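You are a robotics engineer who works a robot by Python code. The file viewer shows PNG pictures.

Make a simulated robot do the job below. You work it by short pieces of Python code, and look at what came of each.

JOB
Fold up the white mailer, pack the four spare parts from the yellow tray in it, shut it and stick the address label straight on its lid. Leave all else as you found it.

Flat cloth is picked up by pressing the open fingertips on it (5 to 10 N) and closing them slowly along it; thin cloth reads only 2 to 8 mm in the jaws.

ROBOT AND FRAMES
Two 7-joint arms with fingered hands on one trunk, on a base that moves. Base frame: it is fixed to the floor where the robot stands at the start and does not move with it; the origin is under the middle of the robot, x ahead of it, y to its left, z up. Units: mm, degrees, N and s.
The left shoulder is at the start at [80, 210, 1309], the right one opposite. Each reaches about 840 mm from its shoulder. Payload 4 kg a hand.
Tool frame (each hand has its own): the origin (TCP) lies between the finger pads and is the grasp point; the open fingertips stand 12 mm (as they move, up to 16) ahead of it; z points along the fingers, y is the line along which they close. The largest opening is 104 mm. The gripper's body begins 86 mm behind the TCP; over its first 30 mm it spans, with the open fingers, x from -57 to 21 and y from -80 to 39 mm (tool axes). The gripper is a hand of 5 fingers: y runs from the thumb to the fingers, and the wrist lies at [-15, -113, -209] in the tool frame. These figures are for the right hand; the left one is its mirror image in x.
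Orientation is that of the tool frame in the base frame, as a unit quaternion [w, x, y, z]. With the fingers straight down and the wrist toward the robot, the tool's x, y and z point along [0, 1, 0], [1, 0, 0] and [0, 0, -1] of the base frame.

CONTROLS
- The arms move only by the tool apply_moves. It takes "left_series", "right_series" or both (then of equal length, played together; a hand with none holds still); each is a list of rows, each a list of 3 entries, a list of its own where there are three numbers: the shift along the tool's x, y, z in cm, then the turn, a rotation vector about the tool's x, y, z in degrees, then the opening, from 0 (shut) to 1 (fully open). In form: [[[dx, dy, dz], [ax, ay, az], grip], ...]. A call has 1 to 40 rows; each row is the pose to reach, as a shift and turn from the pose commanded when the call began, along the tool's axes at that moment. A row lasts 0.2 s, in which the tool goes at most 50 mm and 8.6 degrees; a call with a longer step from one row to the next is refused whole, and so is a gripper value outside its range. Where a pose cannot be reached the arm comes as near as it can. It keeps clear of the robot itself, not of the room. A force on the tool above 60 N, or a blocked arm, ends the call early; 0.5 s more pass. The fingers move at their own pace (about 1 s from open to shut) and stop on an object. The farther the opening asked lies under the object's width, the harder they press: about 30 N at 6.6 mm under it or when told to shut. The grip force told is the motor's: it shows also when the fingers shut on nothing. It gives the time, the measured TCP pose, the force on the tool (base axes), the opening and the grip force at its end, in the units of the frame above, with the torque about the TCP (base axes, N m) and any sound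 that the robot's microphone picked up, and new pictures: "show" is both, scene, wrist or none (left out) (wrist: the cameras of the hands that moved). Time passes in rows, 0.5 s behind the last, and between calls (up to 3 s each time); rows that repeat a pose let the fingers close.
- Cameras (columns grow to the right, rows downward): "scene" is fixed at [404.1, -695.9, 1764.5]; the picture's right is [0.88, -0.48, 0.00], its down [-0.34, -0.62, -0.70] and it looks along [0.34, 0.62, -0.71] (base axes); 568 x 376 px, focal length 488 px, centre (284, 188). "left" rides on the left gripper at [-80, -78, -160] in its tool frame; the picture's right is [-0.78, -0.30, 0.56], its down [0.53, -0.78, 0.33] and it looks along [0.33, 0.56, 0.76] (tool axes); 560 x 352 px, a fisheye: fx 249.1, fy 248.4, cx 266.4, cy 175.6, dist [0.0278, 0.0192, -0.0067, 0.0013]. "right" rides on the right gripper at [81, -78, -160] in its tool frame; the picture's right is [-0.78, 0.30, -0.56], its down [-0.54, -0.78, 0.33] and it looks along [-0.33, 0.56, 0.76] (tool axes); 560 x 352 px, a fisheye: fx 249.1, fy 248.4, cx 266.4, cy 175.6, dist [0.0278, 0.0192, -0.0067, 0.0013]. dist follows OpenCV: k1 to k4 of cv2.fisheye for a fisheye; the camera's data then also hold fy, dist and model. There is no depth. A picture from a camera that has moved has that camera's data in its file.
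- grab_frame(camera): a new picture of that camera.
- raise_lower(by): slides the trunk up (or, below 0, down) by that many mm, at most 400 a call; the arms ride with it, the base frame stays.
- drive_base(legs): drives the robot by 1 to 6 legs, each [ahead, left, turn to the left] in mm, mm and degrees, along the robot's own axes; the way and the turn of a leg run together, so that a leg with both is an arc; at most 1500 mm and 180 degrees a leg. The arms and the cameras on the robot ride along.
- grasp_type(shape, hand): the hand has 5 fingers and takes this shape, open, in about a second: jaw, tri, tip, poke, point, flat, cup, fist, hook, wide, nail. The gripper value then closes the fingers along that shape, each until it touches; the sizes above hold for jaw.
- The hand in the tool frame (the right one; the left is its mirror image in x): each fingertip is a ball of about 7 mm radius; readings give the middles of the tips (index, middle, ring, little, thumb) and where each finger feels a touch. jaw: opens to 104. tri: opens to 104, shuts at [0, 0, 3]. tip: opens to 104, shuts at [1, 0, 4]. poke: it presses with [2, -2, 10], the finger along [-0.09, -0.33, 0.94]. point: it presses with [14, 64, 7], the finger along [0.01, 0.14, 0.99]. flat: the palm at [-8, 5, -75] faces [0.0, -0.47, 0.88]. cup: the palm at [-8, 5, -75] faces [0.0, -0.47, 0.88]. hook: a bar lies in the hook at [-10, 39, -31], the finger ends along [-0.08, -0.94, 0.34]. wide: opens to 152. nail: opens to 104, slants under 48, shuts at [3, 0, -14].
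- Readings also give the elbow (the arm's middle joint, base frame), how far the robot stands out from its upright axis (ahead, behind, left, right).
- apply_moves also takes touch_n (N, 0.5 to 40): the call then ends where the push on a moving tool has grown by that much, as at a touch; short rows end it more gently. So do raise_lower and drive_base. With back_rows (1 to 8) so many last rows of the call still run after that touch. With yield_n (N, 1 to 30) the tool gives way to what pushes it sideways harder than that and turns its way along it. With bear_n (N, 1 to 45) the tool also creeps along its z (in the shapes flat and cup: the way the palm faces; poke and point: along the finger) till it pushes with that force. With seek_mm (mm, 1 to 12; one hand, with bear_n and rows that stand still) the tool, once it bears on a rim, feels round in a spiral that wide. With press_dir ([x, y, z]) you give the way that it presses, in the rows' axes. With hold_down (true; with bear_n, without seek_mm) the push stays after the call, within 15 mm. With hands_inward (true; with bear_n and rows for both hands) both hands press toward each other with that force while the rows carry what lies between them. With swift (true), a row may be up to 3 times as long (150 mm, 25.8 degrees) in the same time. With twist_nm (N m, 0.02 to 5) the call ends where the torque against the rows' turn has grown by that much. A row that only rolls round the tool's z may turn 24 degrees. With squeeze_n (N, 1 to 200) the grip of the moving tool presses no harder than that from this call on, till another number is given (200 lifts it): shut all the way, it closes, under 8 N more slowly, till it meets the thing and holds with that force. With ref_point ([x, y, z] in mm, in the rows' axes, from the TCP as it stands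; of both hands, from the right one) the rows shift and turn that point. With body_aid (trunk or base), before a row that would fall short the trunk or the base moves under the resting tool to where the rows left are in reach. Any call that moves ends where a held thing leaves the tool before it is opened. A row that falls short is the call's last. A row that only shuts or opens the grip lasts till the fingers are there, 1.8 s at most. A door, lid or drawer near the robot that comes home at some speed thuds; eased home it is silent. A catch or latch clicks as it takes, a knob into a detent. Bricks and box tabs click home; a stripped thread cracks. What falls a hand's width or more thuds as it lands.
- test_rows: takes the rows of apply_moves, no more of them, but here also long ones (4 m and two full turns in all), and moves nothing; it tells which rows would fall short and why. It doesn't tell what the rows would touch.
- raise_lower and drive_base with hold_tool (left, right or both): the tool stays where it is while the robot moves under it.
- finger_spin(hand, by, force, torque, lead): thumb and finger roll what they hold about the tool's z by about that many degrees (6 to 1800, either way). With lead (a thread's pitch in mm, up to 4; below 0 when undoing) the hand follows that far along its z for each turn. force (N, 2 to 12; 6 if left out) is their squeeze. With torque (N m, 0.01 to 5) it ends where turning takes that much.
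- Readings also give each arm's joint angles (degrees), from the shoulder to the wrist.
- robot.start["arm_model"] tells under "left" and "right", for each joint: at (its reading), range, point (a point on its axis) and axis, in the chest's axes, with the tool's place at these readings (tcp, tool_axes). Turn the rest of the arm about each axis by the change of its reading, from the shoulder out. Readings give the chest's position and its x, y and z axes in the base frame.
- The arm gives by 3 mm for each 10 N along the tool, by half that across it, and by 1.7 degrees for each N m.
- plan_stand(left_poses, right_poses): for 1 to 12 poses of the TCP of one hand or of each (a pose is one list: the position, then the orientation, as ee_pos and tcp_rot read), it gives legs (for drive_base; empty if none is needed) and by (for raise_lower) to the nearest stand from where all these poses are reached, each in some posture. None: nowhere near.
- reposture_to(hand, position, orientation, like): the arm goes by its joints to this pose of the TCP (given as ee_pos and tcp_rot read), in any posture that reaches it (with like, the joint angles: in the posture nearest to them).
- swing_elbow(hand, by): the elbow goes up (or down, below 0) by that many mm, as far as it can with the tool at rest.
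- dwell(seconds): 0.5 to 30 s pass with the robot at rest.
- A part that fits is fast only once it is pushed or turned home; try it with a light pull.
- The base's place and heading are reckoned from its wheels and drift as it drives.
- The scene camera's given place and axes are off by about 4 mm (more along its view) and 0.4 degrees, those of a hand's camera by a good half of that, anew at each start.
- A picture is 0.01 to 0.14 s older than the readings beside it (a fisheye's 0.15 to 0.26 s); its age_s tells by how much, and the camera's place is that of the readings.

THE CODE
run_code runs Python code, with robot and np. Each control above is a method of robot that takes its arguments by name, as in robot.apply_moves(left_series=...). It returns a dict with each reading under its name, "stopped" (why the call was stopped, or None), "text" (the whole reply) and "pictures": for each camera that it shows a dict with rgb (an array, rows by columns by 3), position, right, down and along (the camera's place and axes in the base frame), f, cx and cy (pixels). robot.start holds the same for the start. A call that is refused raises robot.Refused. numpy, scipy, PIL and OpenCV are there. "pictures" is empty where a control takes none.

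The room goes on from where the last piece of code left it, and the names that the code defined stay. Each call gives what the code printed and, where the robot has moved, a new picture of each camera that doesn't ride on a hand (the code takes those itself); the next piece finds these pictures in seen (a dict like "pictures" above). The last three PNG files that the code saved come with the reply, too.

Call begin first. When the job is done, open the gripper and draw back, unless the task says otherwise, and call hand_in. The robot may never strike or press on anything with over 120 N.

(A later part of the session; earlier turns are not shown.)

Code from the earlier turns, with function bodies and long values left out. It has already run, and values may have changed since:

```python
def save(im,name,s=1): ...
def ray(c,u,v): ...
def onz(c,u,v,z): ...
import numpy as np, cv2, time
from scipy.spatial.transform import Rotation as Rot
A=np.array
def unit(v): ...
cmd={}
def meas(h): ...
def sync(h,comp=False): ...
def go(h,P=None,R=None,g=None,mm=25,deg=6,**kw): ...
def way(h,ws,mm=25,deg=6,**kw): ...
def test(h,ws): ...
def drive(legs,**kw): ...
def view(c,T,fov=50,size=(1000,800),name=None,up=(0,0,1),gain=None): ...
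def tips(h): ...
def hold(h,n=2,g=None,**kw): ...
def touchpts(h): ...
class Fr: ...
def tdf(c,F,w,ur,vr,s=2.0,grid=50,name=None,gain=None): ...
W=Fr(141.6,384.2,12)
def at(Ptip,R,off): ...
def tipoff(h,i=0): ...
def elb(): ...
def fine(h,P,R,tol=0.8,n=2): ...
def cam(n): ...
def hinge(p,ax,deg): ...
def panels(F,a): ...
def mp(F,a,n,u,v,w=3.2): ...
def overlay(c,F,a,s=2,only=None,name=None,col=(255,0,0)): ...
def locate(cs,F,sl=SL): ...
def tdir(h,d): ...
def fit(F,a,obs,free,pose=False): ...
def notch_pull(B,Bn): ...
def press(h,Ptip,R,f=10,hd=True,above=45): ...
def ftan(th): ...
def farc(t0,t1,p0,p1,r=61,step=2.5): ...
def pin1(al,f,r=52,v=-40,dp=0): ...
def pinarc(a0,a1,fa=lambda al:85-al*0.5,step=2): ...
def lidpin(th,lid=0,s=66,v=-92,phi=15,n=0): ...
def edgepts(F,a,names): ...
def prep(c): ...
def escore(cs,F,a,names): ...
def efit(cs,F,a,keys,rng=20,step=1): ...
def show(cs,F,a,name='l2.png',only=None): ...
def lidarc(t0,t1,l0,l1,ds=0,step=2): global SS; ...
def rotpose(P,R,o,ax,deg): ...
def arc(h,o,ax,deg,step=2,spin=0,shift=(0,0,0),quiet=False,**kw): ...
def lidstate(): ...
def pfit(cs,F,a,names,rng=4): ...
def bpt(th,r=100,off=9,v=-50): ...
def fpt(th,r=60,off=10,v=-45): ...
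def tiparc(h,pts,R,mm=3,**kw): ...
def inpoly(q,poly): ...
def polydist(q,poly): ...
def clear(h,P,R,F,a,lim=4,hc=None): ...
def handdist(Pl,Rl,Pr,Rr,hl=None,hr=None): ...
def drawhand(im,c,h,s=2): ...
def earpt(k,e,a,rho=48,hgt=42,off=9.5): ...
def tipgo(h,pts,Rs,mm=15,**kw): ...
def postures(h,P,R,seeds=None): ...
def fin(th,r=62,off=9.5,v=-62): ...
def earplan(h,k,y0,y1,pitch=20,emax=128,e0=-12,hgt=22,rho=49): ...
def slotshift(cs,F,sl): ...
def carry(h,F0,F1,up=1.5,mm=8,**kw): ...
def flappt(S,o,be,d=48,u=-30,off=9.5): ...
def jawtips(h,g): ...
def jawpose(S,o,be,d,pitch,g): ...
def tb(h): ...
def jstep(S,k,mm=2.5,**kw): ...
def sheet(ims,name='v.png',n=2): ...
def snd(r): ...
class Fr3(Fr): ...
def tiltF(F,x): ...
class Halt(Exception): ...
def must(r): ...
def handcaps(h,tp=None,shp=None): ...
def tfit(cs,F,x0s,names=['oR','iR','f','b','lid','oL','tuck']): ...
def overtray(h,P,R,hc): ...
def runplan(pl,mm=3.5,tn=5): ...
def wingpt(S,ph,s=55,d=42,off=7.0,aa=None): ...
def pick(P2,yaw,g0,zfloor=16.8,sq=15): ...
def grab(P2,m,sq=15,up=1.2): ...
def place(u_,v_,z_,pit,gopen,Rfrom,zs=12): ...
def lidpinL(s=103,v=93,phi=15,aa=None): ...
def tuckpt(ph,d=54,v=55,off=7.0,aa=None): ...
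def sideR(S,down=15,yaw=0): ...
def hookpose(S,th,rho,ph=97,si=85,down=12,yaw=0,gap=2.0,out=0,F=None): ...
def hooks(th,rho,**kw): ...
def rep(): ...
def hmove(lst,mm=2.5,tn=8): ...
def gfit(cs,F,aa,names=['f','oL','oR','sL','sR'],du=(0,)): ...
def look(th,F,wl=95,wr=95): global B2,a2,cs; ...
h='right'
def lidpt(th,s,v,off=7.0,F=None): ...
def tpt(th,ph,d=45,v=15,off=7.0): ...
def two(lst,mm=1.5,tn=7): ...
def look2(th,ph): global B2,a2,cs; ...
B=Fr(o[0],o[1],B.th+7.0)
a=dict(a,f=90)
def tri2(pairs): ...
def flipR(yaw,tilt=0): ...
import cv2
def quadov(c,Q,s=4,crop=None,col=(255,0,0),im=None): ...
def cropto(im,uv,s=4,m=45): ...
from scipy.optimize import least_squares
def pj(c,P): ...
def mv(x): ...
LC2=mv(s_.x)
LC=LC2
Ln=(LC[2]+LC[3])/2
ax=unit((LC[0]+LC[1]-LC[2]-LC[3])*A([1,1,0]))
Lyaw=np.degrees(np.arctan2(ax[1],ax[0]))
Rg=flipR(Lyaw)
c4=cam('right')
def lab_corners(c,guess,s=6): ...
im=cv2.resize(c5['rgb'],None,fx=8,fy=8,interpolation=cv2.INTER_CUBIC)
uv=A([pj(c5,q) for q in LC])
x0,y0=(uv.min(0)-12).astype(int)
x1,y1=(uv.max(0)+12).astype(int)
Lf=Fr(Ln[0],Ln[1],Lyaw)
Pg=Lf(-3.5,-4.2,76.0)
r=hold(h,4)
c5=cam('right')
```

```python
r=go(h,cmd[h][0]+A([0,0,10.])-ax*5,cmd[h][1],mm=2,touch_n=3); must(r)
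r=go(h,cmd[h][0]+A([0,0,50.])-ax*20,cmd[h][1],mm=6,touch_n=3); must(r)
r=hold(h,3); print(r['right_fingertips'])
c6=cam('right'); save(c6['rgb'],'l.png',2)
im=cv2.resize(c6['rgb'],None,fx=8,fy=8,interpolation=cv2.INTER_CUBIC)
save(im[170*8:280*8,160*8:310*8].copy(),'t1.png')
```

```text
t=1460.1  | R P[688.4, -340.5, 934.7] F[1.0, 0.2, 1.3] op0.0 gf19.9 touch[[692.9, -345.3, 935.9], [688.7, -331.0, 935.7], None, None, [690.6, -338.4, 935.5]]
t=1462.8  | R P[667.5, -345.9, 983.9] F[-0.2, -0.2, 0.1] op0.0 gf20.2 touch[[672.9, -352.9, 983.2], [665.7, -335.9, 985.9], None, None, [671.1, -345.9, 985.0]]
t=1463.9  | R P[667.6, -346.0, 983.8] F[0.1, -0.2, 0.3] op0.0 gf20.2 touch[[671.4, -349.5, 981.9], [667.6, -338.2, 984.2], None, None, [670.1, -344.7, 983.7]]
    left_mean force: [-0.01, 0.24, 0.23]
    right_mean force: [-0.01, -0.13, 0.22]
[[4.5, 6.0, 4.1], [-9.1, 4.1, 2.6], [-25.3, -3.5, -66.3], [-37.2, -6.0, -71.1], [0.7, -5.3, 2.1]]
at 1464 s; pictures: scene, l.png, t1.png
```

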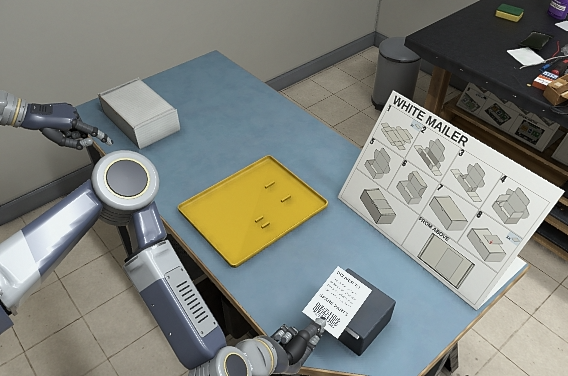

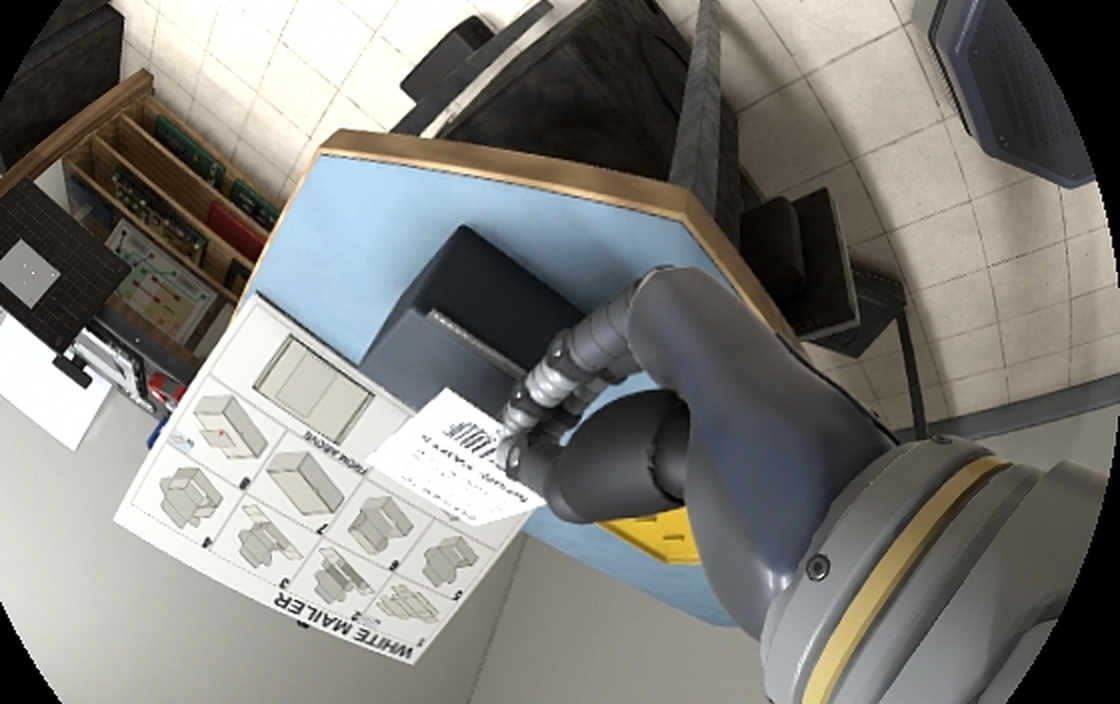

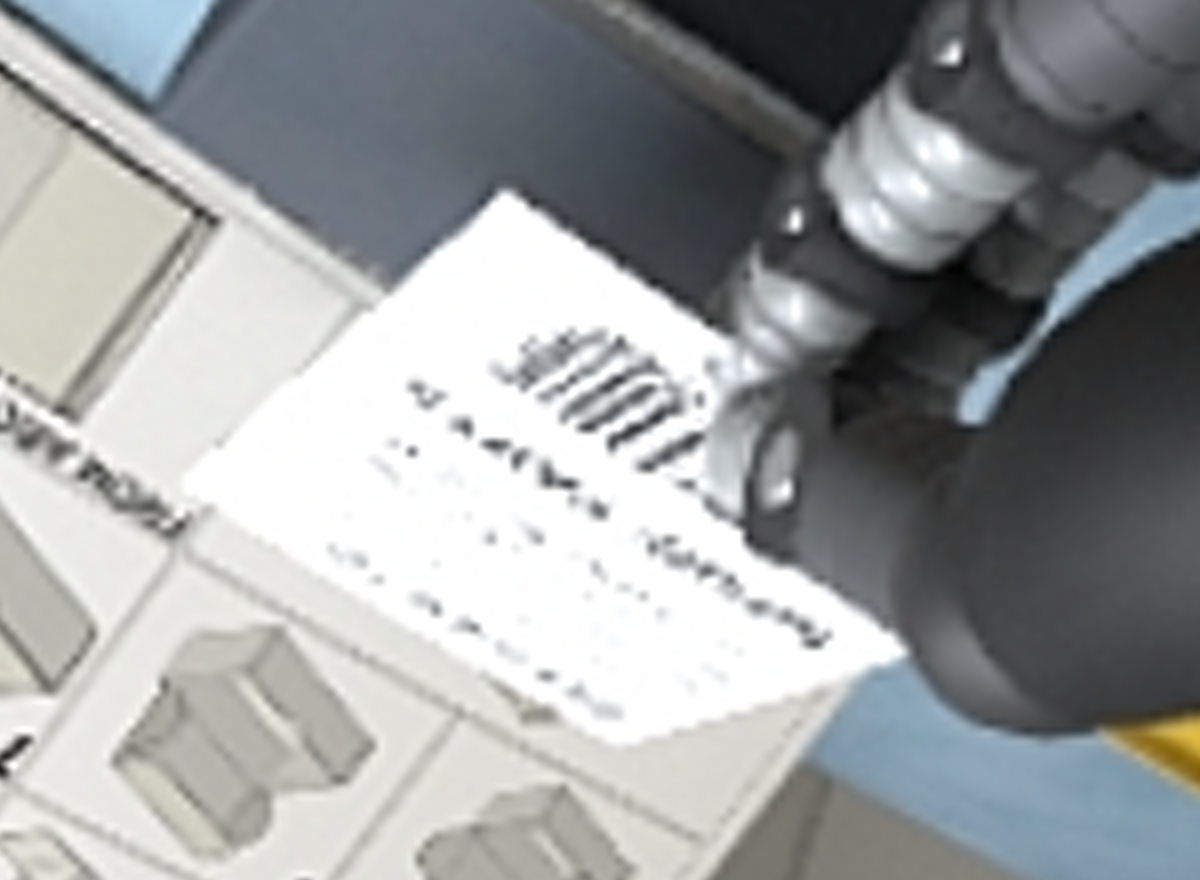

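```python
LW,LH=78.,115.
Lloc=A([[LH,LW/2,0],[LH,-LW/2,0],[0,-LW/2,0],[0,LW/2,0]])  # far-left, far-right, near-right, near-left; x along, y left, z up
Rl0=np.c_[[0,0,1.],[-1.,0,0],[0,-1.,0]]   # label axes in the tool frame (thumb up)
def labpose(x): return x[:3], Rl0@Rot.from_rotvec(np.radians(x[3:])).as_matrix()
def labtool(x):
    o_,R_=labpose(x); return Lloc@R_.T+o_
def labworld(x,P=None,R=None):
    if P is None: P,R=meas('right')[:2]
    return labtool(x)@R.T+P
def labfit(c,P,R,corners,edges,x0=None,extra=()):
    def res(x):
        Q=labworld(x,P,R); out=[]
        for i,uv in corners: out+=list(pj(c,Q[i])-A(uv))
        for cc,(i,j),uv in [(c,e,u_) for e,u_ in edges]+list(extra):
            d=unit(A(ray(cc,*uv)).reshape(-1)[-3:]); n=unit(np.cross(Q[i]-cc['position'],Q[j]-cc['position'])); out.append(250*(n@d))
        o_,R_=labpose(x); out.append(((A([0,0,3.])-o_)@R_[:,2])/1.0)
        return A(out)
    s_=least_squares(res,A([0,0,-6.,0,0,0]) if x0 is None else x0); print('x',s_.x.round(1),'res',s_.fun.round(1)); return s_.x
f8=lambda u_,v_:(160+(u_+.5)/8-.5,170+(v_+.5)/8-.5)
print(ray(c6,200,200))
xl=labfit(c6,*meas(h)[:2],[(2,f8(505,187)),(1,f8(182,487)),(0,f8(622,745))],[((0,3),f8(900,658)),((2,3),f8(720,335))])
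r=hold(h,5,g=0.0,squeeze_n=9); print(r['right_fingertips'])
r=hold(h,10); print(r['right_fingertips'])
c7=cam('right'); im,uv=quadov(c7,labworld(xl),s=8); save(im[170*8:280*8,160*8:310*8].copy(),'t1.png')
r=robot.dwell(seconds=10); print(r['right_fingertips'])
c7=cam('right'); im,uv=quadov(c7,labworld(xl),s=8); save(im[170*8:280*8,160*8:310*8].copy(),'t2.png')
```

```text
(array([ 538.8, -475. , 1062.7]), array([ 0.8,  0.4, -0.4]))
x [ 0.1  1.  -2.7  3.7 -5.1  2.5] res [-0.3  0.3 -0.7 -0.4  0.5  0.1 -0.5  0.3  0.5]
t=1465.4  | R P[667.6, -346.0, 983.8] F[-0.4, -0.3, -0.4] op0.0 gf8.9 touch[[672.9, -352.3, 984.2], [667.6, -338.2, 984.1], None, None, [670.3, -344.4, 984.6]]
    left_mean force: [0.15, -0.13, 0.19]
    right_mean force: [0.34, -0.08, 0.16]
[[7.2, 5.4, 4.0], [-9.9, 4.9, 4.4], [-25.3, -3.5, -66.3], [-37.2, -6.0, -71.1], [-0.3, -7.0, 2.1]]
t=1467.5  | R P[667.6, -346.0, 983.8] F[-0.5, -0.3, -0.1] op0.0 gf8.8 touch[[673.1, -352.7, 984.7], [667.3, -336.6, 985.0], None, None, [670.3, -345.4, 985.1]]
    left_mean force: [-0.05, -0.1, 0.0]
    right_mean force: [-0.18, -0.09, -0.06]
[[7.9, 3.7, 4.2], [-9.9, 4.9, 4.4], [-25.3, -3.5, -66.3], [-37.2, -6.0, -71.1], [0.5, -6.6, 2.4]]
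[[8.2, 4.8, 4.0], [-8.0, 4.2, 3.2], [-25.3, -3.5, -66.3], [-37.2, -6.0, -71.1], [0.2, -6.7, 2.6]]
at 1478 s; pictures: scene, t1.png, t2.png
```

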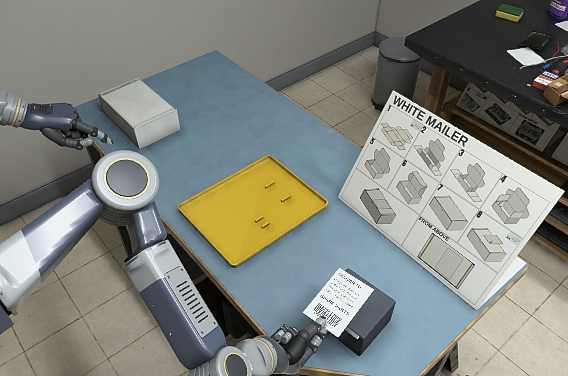

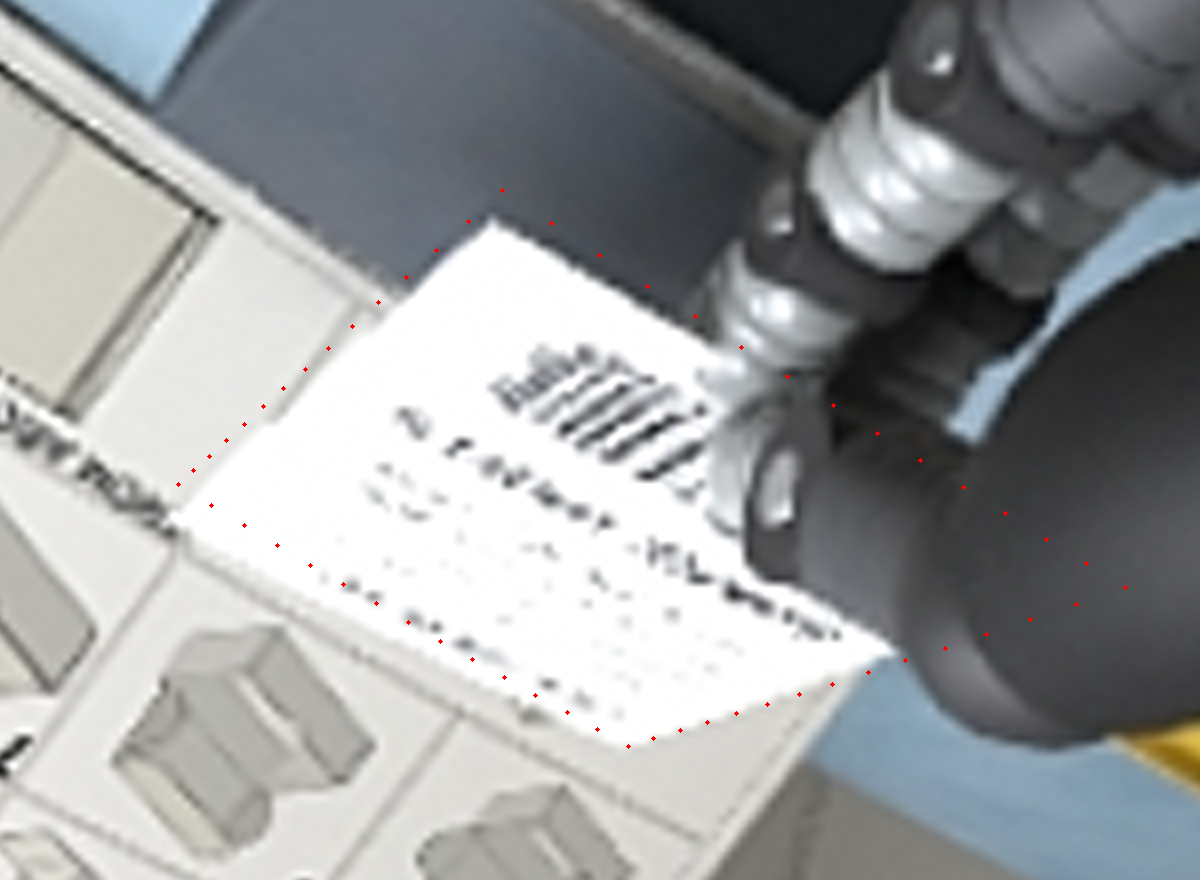

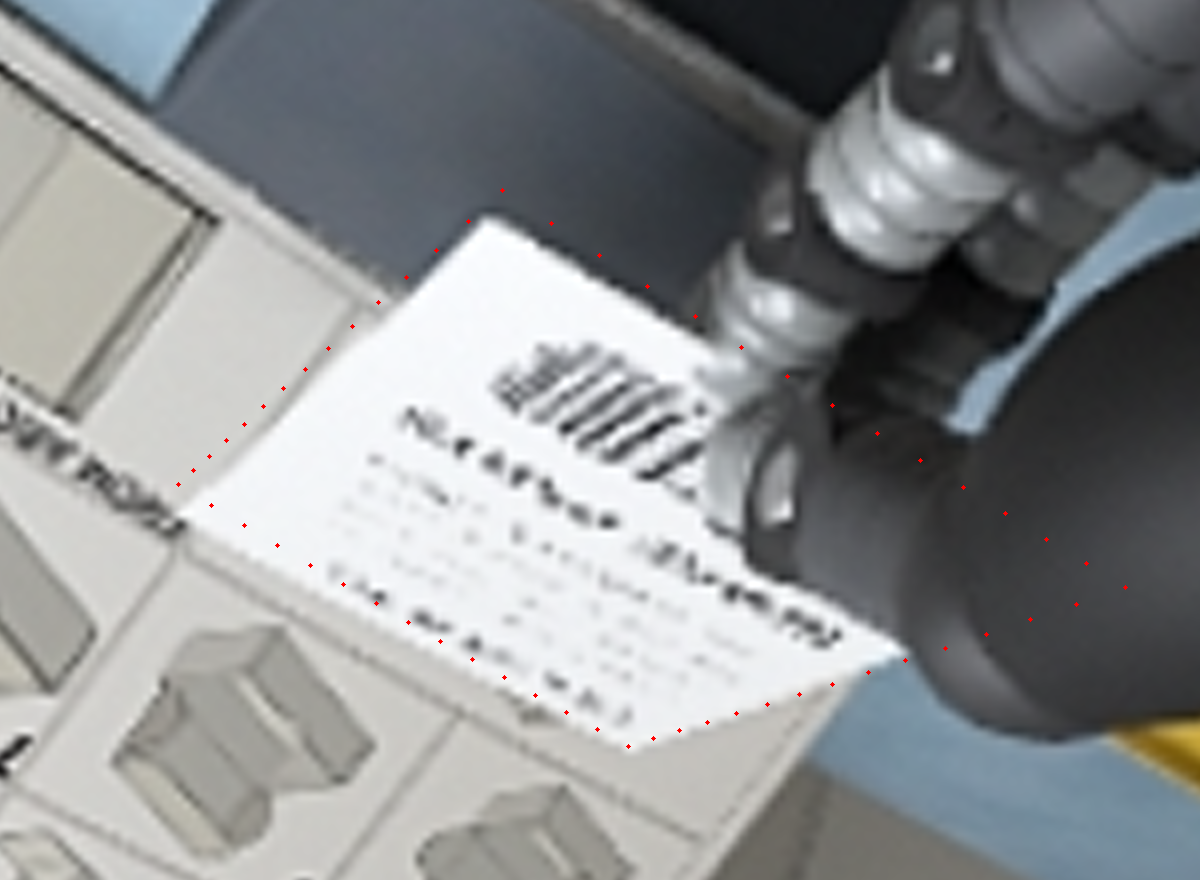

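```python
cS=cam('scene')
for uv in [(10,222),(80,187),(290,85),(370,43)]:
    print(uv,W.inv(onz(cS,uv[0],uv[1],0)).round(0))
print(r['stands out'], r['robot x, y, heading'], W.inv(A(r['robot x, y, heading'][:2]+[850])))
base=W.inv(A(r['robot x, y, heading'][:2]+[850]))
for da,relb in [(0,-300),(0,-200),(0,-120),(-40,-200),(-40,-120)]:
    P=W(417+da,base[1]+relb,105)
    ws=[(W(380,base[1]+relb,160),flipR(12,5)),(P+A([0,0,40]),flipR(12,18)),(P,flipR(12,22)),(P+W.R@A([-40,0,0]),flipR(12,22))]
    print(da,relb); test(h,ws)
```

```text
(10, 222) [  39.  897. -850.]
(80, 187) [ 393.  903. -850.]
(290, 85) [1819.  900. -850.]
(370, 43) [2615.  930. -850.]
[574.0, 270.0, 422.0, 456.0] [40.8, -74.9, 12.1] [-194.  -428.1    0. ]
0 -300
every row is in reach
right fingertips at the last pose, as now bent (base frame): [[665.0, -258.0, 947.0], [661.0, -242.0, 948.0], [598.0, -238.0, 981.0], [592.0, -227.0, 985.0], [667.0, -249.0, 957.0]]
0 -200
every row is in reach
right fingertips at the last pose, as now bent (base frame): [[644.0, -160.0, 947.0], [640.0, -144.0, 948.0], [577.0, -140.0, 981.0], [571.0, -129.0, 985.0], [646.0, -151.0, 957.0]]
0 -120
every row is in reach
right fingertips at the last pose, as now bent (base frame): [[627.0, -82.0, 946.0], [623.0, -66.0, 947.0], [560.0, -62.0, 981.0], [554.0, -51.0, 984.0], [629.0, -73.0, 957.0]]
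-40 -200
every row is in reach
right fingertips at the last pose, as now bent (base frame): [[605.0, -168.0, 947.0], [601.0, -153.0, 948.0], [538.0, -149.0, 981.0], [532.0, -138.0, 985.0], [607.0, -160.0, 957.0]]
-40 -120
every row is in reach
right fingertips at the last pose, as now bent (base frame): [[588.0, -90.0, 946.0], [584.0, -75.0, 947.0], [521.0, -71.0, 981.0], [515.0, -60.0, 984.0], [590.0, -82.0, 957.0]]
at 1478 s; pictures: scene
```

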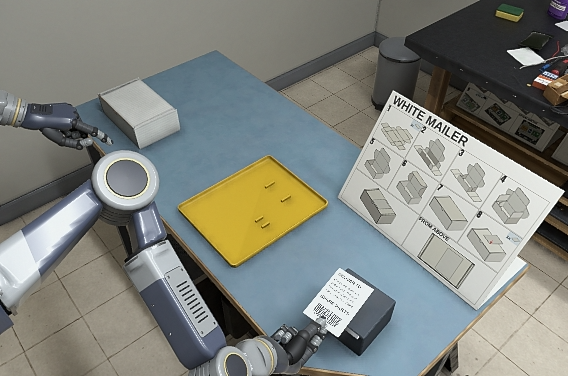

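```python
r=way(h,[(cmd[h][0]+A([0,0,35.]),cmd[h][1]),(W(340,base[1]-130,170),flipR(12,5))],mm=14,deg=3); must(r)
print(r['right_joint angles']); elb()
r=drive([[40,600,0]]); print(r['stopped'], r.get('heard'))
sync('left'); sync('right')
base=W.inv(A(r['robot x, y, heading'][:2]+[850])); print(base)
cs=[cam(n) for n in ['left','right']]
a=dict(a,f=90,b=90,lid=93,tuck=88)
show(cs,B,a,only=['f','b','lid','oL','oR','sL','sR'])
```

```text
t=1484.0  | R P[589.1, -93.0, 1015.7] F[-0.1, 0.1, -0.2] op0.0 gf9.3 touch[[594.3, -100.3, 1015.4], [590.6, -84.2, 1016.1], None, None, [590.8, -92.6, 1015.7]]
[-75.6, 88.1, 113.3, 115.5, -29.0, -41.9, 107.6]
elbows [array([-107.,  -76.,  136.]), array([ -58., -342.,  400.])]
t=1487.8  | L P[313.5, 835.3, 1052.8] F[1.0, -0.1, -0.4] op0.0 gf0.1 | R P[496.1, 507.7, 1017.1] F[-0.9, -0.3, 0.8] op0.0 gf9.0 touch[[501.0, 500.3, 1017.7], [497.8, 516.8, 1017.4], None, None, [499.2, 508.1, 1017.6]]
base [-52.2, 521.2, 13.1]
None None
[-161.1  174.3    0. ]
at 1488 s; pictures: scene, l2.png
```

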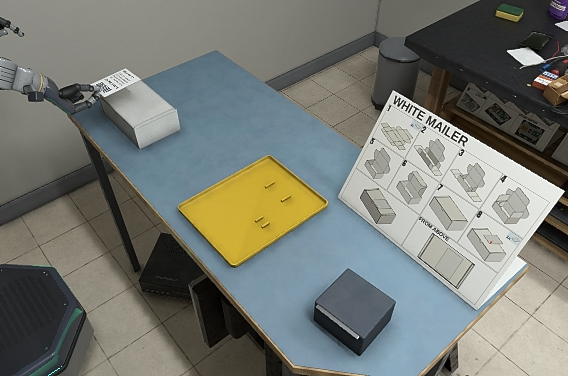

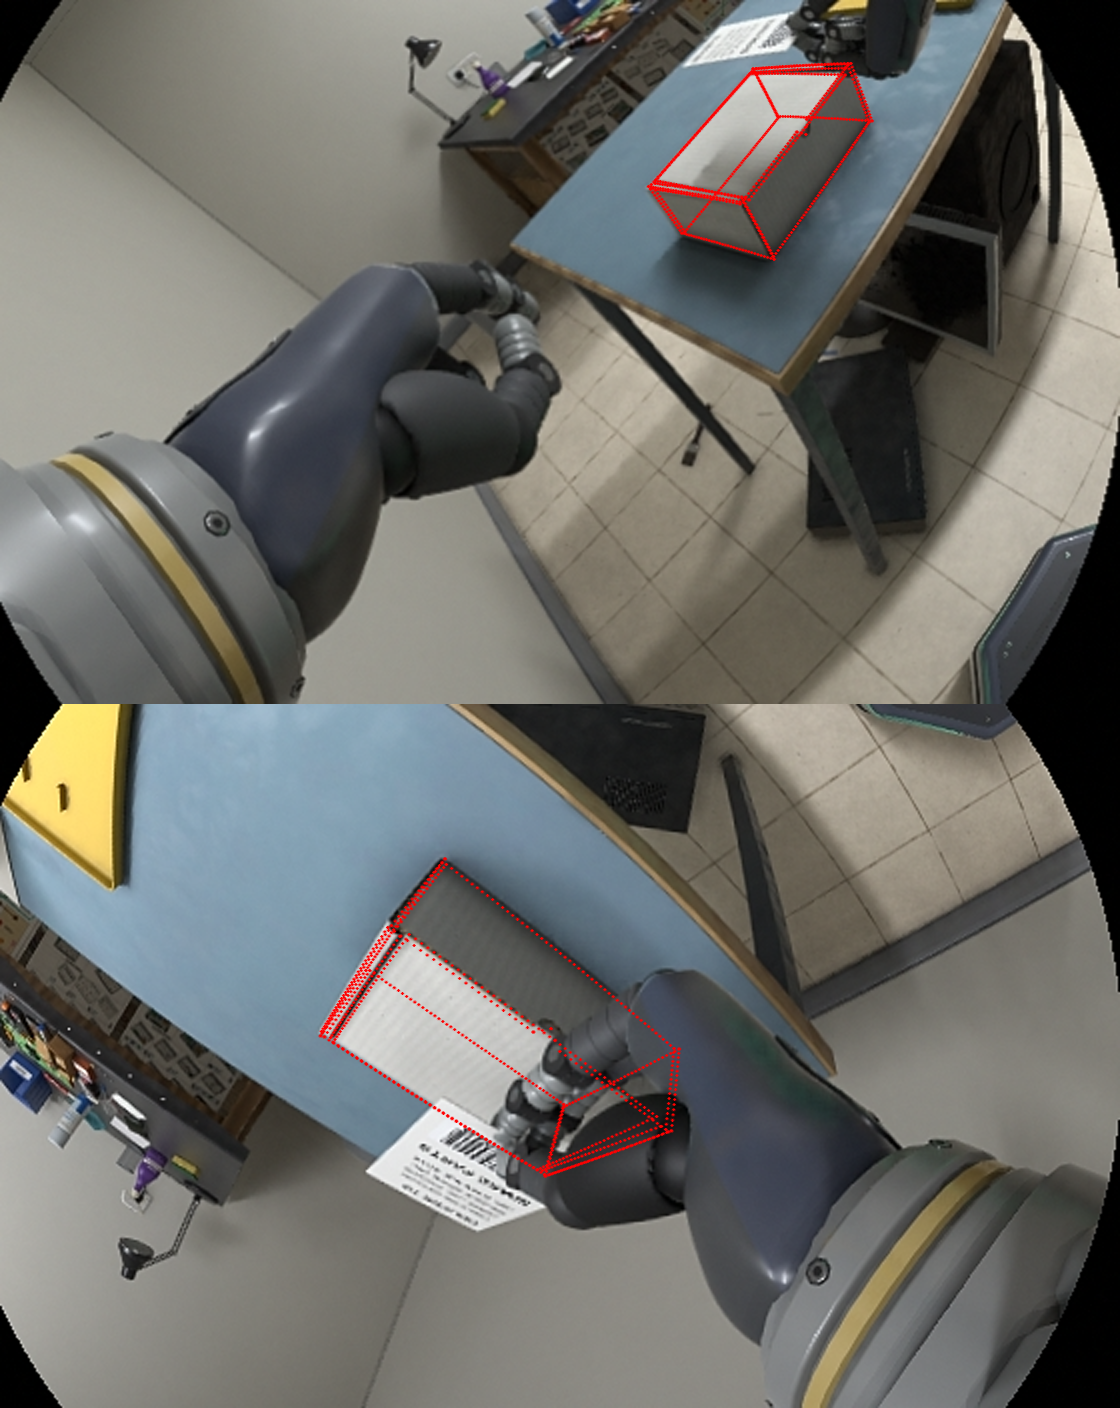

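```python
hl='left'; offL=tipoff('left')
for yw,pt in [(-30,0),(-45,0),(-20,-10)]:
    Rv=B.T(yw,pt); Pv=B(10,110,150)
    cp=Pv+Rv@A([-80,-78,-160.]); print(yw,pt,B.inv(cp).round(0),B.inv(Pv+Rv@offL).round(0)); test(hl,[(Pv,Rv)])
```

```text
-30 0 [-98.  80. 310.] [ 57.  68. 150.]
every row is in reach
left fingertips at the last pose, as now bent (base frame): [[634.0, 623.0, 998.0], [575.0, 666.0, 1056.0], [578.0, 682.0, 1062.0], [582.0, 693.0, 1066.0], [602.0, 629.0, 1025.0]]
-45 0 [-102.  109.  310.] [ 44.  57. 150.]
every row is in reach
left fingertips at the last pose, as now bent (base frame): [[624.0, 610.0, 998.0], [578.0, 666.0, 1056.0], [585.0, 681.0, 1062.0], [592.0, 691.0, 1066.0], [595.0, 624.0, 1025.0]]
-20 -10 [-63.  52. 321.] [ 62.  77. 139.]
every row is in reach
left fingertips at the last pose, as now bent (base frame): [[637.0, 633.0, 988.0], [583.0, 663.0, 1056.0], [584.0, 680.0, 1062.0], [587.0, 691.0, 1066.0], [610.0, 633.0, 1020.0]]
at 1488 s; pictures: scene
```

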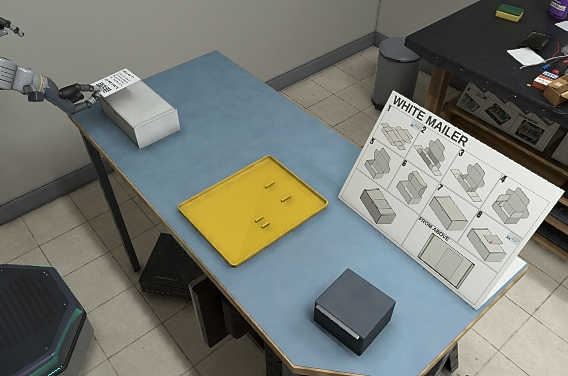

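```python
import inspect
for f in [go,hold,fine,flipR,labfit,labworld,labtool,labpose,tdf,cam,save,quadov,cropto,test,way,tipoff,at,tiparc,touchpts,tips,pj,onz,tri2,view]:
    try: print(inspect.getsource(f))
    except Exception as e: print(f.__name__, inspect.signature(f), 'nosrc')
print(cmd['right'], cmd['left'], xl, Lloc)
cs={n:cam(n) for n in ['scene','left','right']}
for n in cs: save(cs[n]['rgb'],n+'.png',2)
```

```text
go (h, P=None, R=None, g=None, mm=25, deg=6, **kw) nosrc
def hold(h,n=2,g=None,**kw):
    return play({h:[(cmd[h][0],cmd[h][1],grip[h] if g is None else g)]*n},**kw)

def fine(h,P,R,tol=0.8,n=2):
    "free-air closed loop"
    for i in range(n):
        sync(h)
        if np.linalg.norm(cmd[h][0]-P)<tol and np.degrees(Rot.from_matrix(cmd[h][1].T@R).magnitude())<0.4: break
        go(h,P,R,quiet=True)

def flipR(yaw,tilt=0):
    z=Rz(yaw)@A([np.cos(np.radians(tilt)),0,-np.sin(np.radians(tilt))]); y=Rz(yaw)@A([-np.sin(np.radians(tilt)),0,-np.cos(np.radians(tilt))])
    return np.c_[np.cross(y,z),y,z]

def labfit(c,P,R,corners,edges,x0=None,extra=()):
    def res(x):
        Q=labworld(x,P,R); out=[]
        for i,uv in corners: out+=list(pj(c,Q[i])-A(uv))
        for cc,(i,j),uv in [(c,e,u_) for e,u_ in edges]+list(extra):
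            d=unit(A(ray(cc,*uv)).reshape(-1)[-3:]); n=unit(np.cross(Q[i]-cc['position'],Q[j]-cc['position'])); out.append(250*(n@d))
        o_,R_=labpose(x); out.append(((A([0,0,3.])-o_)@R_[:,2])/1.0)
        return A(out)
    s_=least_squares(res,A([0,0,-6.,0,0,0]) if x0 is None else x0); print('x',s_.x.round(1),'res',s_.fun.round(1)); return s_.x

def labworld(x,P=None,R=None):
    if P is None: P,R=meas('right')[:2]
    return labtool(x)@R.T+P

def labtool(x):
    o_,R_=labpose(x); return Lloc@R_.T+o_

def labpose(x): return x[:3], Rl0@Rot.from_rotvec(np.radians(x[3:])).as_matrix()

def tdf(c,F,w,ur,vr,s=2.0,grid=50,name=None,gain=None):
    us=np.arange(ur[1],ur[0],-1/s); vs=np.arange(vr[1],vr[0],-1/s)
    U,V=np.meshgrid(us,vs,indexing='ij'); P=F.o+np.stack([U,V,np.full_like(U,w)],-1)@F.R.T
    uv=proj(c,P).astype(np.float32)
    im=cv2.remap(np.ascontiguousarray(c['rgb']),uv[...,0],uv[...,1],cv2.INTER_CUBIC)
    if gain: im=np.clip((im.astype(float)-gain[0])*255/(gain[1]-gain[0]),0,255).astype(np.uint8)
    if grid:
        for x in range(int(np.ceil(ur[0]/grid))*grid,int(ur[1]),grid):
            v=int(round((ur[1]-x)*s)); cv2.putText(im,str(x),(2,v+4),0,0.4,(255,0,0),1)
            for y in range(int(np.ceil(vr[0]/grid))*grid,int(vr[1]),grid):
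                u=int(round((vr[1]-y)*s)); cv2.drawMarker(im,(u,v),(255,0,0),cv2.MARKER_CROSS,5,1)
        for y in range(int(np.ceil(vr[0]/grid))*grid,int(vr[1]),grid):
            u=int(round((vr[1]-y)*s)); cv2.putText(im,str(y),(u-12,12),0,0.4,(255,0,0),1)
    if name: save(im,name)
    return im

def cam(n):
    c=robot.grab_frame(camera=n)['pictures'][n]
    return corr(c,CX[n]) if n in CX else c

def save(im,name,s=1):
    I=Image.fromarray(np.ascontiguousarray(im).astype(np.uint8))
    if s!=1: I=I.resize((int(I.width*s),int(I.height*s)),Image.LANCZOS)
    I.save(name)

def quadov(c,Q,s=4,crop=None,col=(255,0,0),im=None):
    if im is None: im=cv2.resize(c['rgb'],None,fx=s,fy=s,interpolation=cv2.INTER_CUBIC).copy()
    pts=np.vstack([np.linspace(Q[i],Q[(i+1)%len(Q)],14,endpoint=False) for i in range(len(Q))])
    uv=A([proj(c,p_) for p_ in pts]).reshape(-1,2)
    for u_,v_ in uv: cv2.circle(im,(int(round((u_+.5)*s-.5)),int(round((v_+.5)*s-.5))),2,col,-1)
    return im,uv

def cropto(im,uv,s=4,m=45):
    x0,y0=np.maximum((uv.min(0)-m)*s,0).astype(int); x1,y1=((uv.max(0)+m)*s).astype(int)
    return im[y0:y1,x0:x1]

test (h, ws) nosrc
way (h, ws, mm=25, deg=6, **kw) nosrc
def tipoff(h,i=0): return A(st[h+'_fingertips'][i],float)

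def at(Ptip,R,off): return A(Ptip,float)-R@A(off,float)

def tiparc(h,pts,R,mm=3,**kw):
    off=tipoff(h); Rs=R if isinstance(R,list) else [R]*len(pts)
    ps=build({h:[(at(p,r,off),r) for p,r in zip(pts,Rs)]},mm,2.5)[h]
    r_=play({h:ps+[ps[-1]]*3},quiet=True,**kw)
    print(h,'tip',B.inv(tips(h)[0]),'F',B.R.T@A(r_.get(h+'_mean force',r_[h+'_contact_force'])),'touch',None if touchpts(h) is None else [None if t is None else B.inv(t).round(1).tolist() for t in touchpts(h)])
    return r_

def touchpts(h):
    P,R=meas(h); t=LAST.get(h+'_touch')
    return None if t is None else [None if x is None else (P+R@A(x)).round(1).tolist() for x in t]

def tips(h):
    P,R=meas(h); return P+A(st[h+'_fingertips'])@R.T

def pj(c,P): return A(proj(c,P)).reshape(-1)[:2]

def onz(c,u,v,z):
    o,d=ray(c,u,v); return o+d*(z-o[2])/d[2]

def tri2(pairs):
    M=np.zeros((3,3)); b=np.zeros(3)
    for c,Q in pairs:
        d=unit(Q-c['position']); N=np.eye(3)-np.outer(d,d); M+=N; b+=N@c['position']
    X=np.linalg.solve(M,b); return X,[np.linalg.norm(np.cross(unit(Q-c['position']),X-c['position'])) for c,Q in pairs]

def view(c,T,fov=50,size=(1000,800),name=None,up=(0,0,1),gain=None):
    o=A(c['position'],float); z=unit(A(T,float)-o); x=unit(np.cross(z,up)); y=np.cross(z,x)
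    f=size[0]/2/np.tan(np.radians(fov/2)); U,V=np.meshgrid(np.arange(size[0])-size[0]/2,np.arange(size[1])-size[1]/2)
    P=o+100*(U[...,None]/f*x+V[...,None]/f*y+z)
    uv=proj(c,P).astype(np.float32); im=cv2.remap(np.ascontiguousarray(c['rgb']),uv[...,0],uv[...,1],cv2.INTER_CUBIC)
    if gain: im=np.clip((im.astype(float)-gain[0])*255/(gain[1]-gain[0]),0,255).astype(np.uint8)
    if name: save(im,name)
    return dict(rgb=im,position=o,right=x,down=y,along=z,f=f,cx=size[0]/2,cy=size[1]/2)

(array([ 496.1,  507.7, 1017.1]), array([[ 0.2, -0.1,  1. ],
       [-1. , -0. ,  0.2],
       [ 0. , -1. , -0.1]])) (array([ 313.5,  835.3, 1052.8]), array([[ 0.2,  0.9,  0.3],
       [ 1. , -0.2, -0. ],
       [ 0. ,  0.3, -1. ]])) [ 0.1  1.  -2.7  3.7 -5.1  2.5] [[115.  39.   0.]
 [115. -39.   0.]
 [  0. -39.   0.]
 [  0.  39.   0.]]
at 1488 s; pictures: scene.png, left.png, right.png
```

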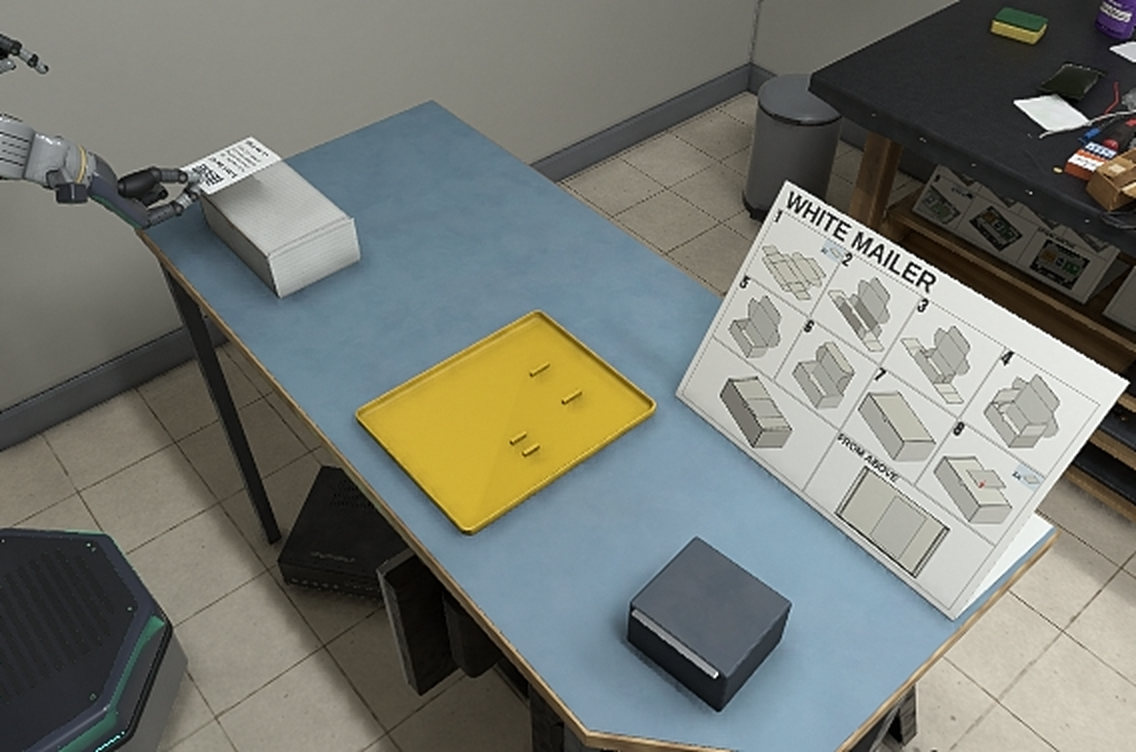

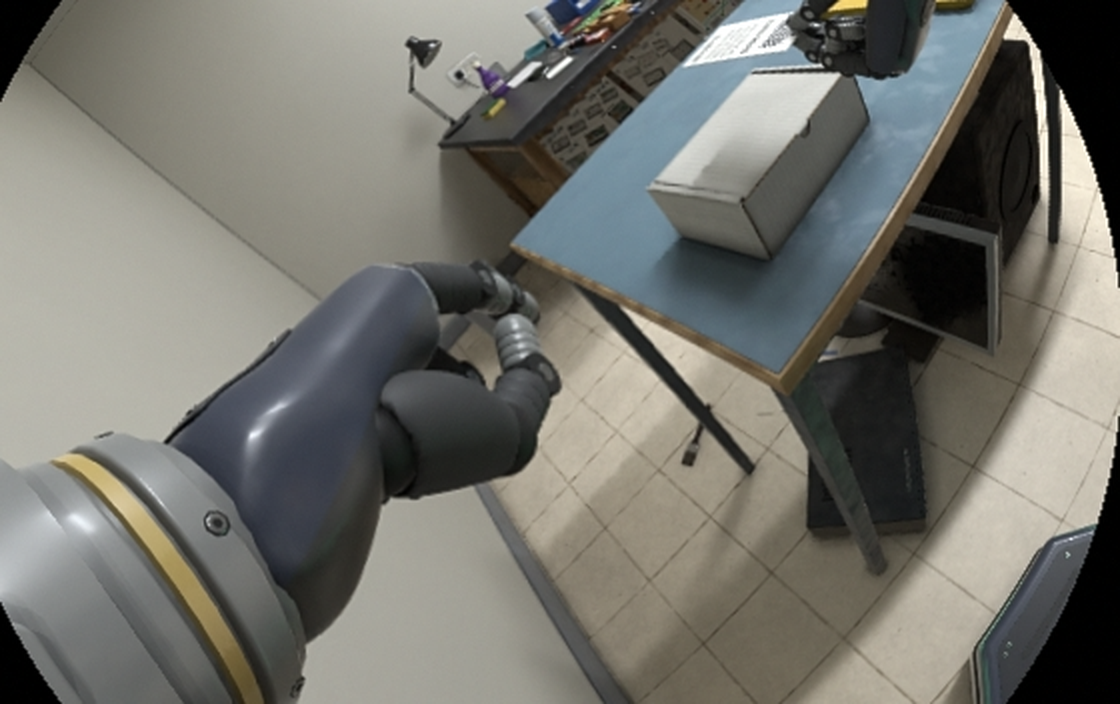

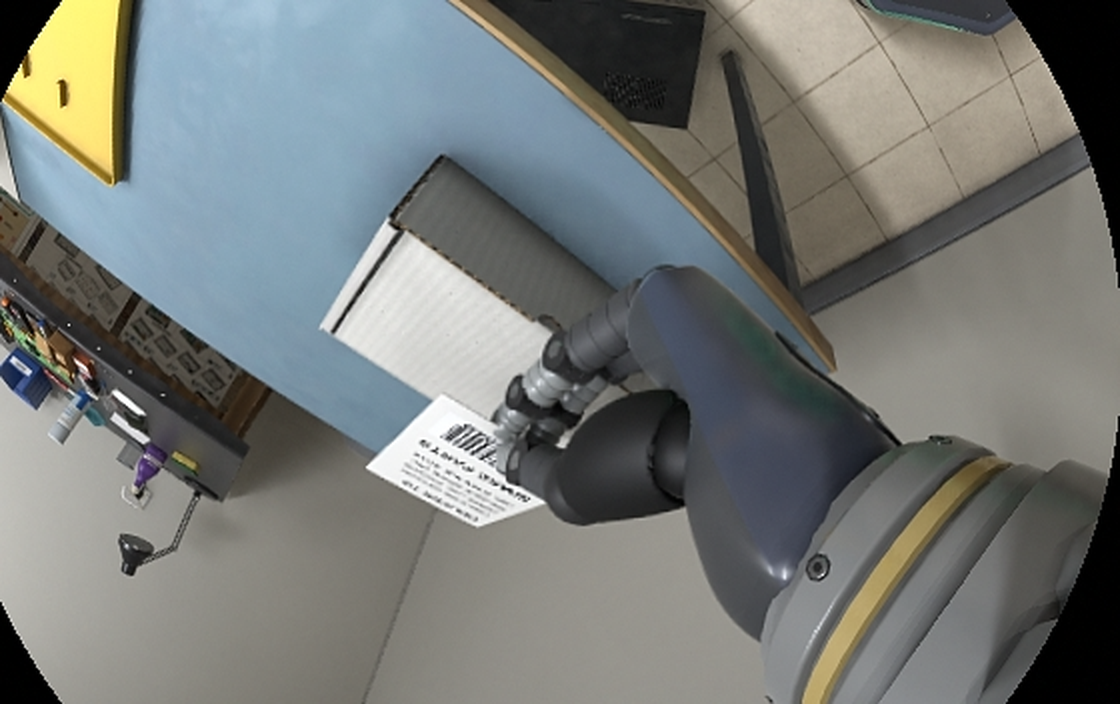

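```python
save(cs['scene']['rgb'][190:300,400:540],'board.png',7)
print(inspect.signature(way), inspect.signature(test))
print(B.inv(cmd['left'][0]))
ws=[(B(-150,230,230),B.T(-20,-10)),(B(10,150,190),B.T(-20,-10))]
r=test('left',ws); print(r['text'])
```

```text
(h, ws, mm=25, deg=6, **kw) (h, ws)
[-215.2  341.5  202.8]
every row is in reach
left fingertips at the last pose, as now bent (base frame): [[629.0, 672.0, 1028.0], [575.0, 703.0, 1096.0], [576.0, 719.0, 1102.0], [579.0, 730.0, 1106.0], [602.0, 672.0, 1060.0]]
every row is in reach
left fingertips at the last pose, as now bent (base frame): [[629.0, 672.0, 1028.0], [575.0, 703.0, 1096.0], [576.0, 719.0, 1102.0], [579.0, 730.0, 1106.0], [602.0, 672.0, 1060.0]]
at 1488 s; pictures: scene, board.png
```

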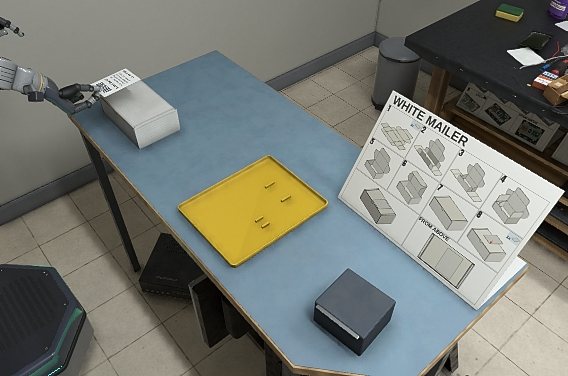

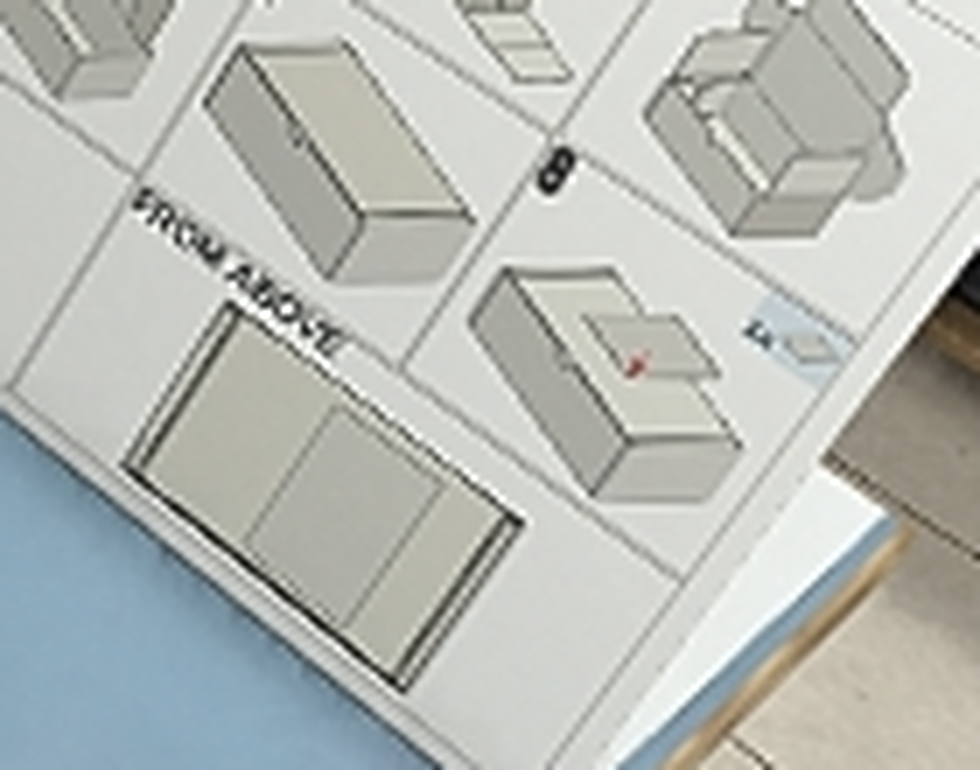

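```python
r=way('left',ws,mm=25,deg=6); print(r['stopped'])
cl=cam('left'); cr=cam('right')
print(B.inv(cl['position']),B.inv(cr['position']))
save(cl['rgb'],'left.png',2)
P,R=meas('right')[:2]
Q=labworld(xl)
print(A([B.inv(q) for q in Q]))
im,uv=quadov(cl,Q,4); save(cropto(im,uv),'ov_l.png')
im,uv=quadov(cr,Q,4); save(cropto(im,uv),'ov_r.png')
```

```text
t=1491.1  | L P[572.9, 695.1, 1036.8] F[0.1, 0.4, -0.2] op0.0 gf0.0
None
[-64.8  93.4 360.3] [-257.9  -98.3  258.5]
[[   7.6   30.5  169.8]
 [  12.6  -47.2  165.1]
 [-102.1  -54.6  165. ]
 [-107.2   23.1  169.7]]
at 1491 s; pictures: scene, left.png, ov_l.png, ov_r.png
```

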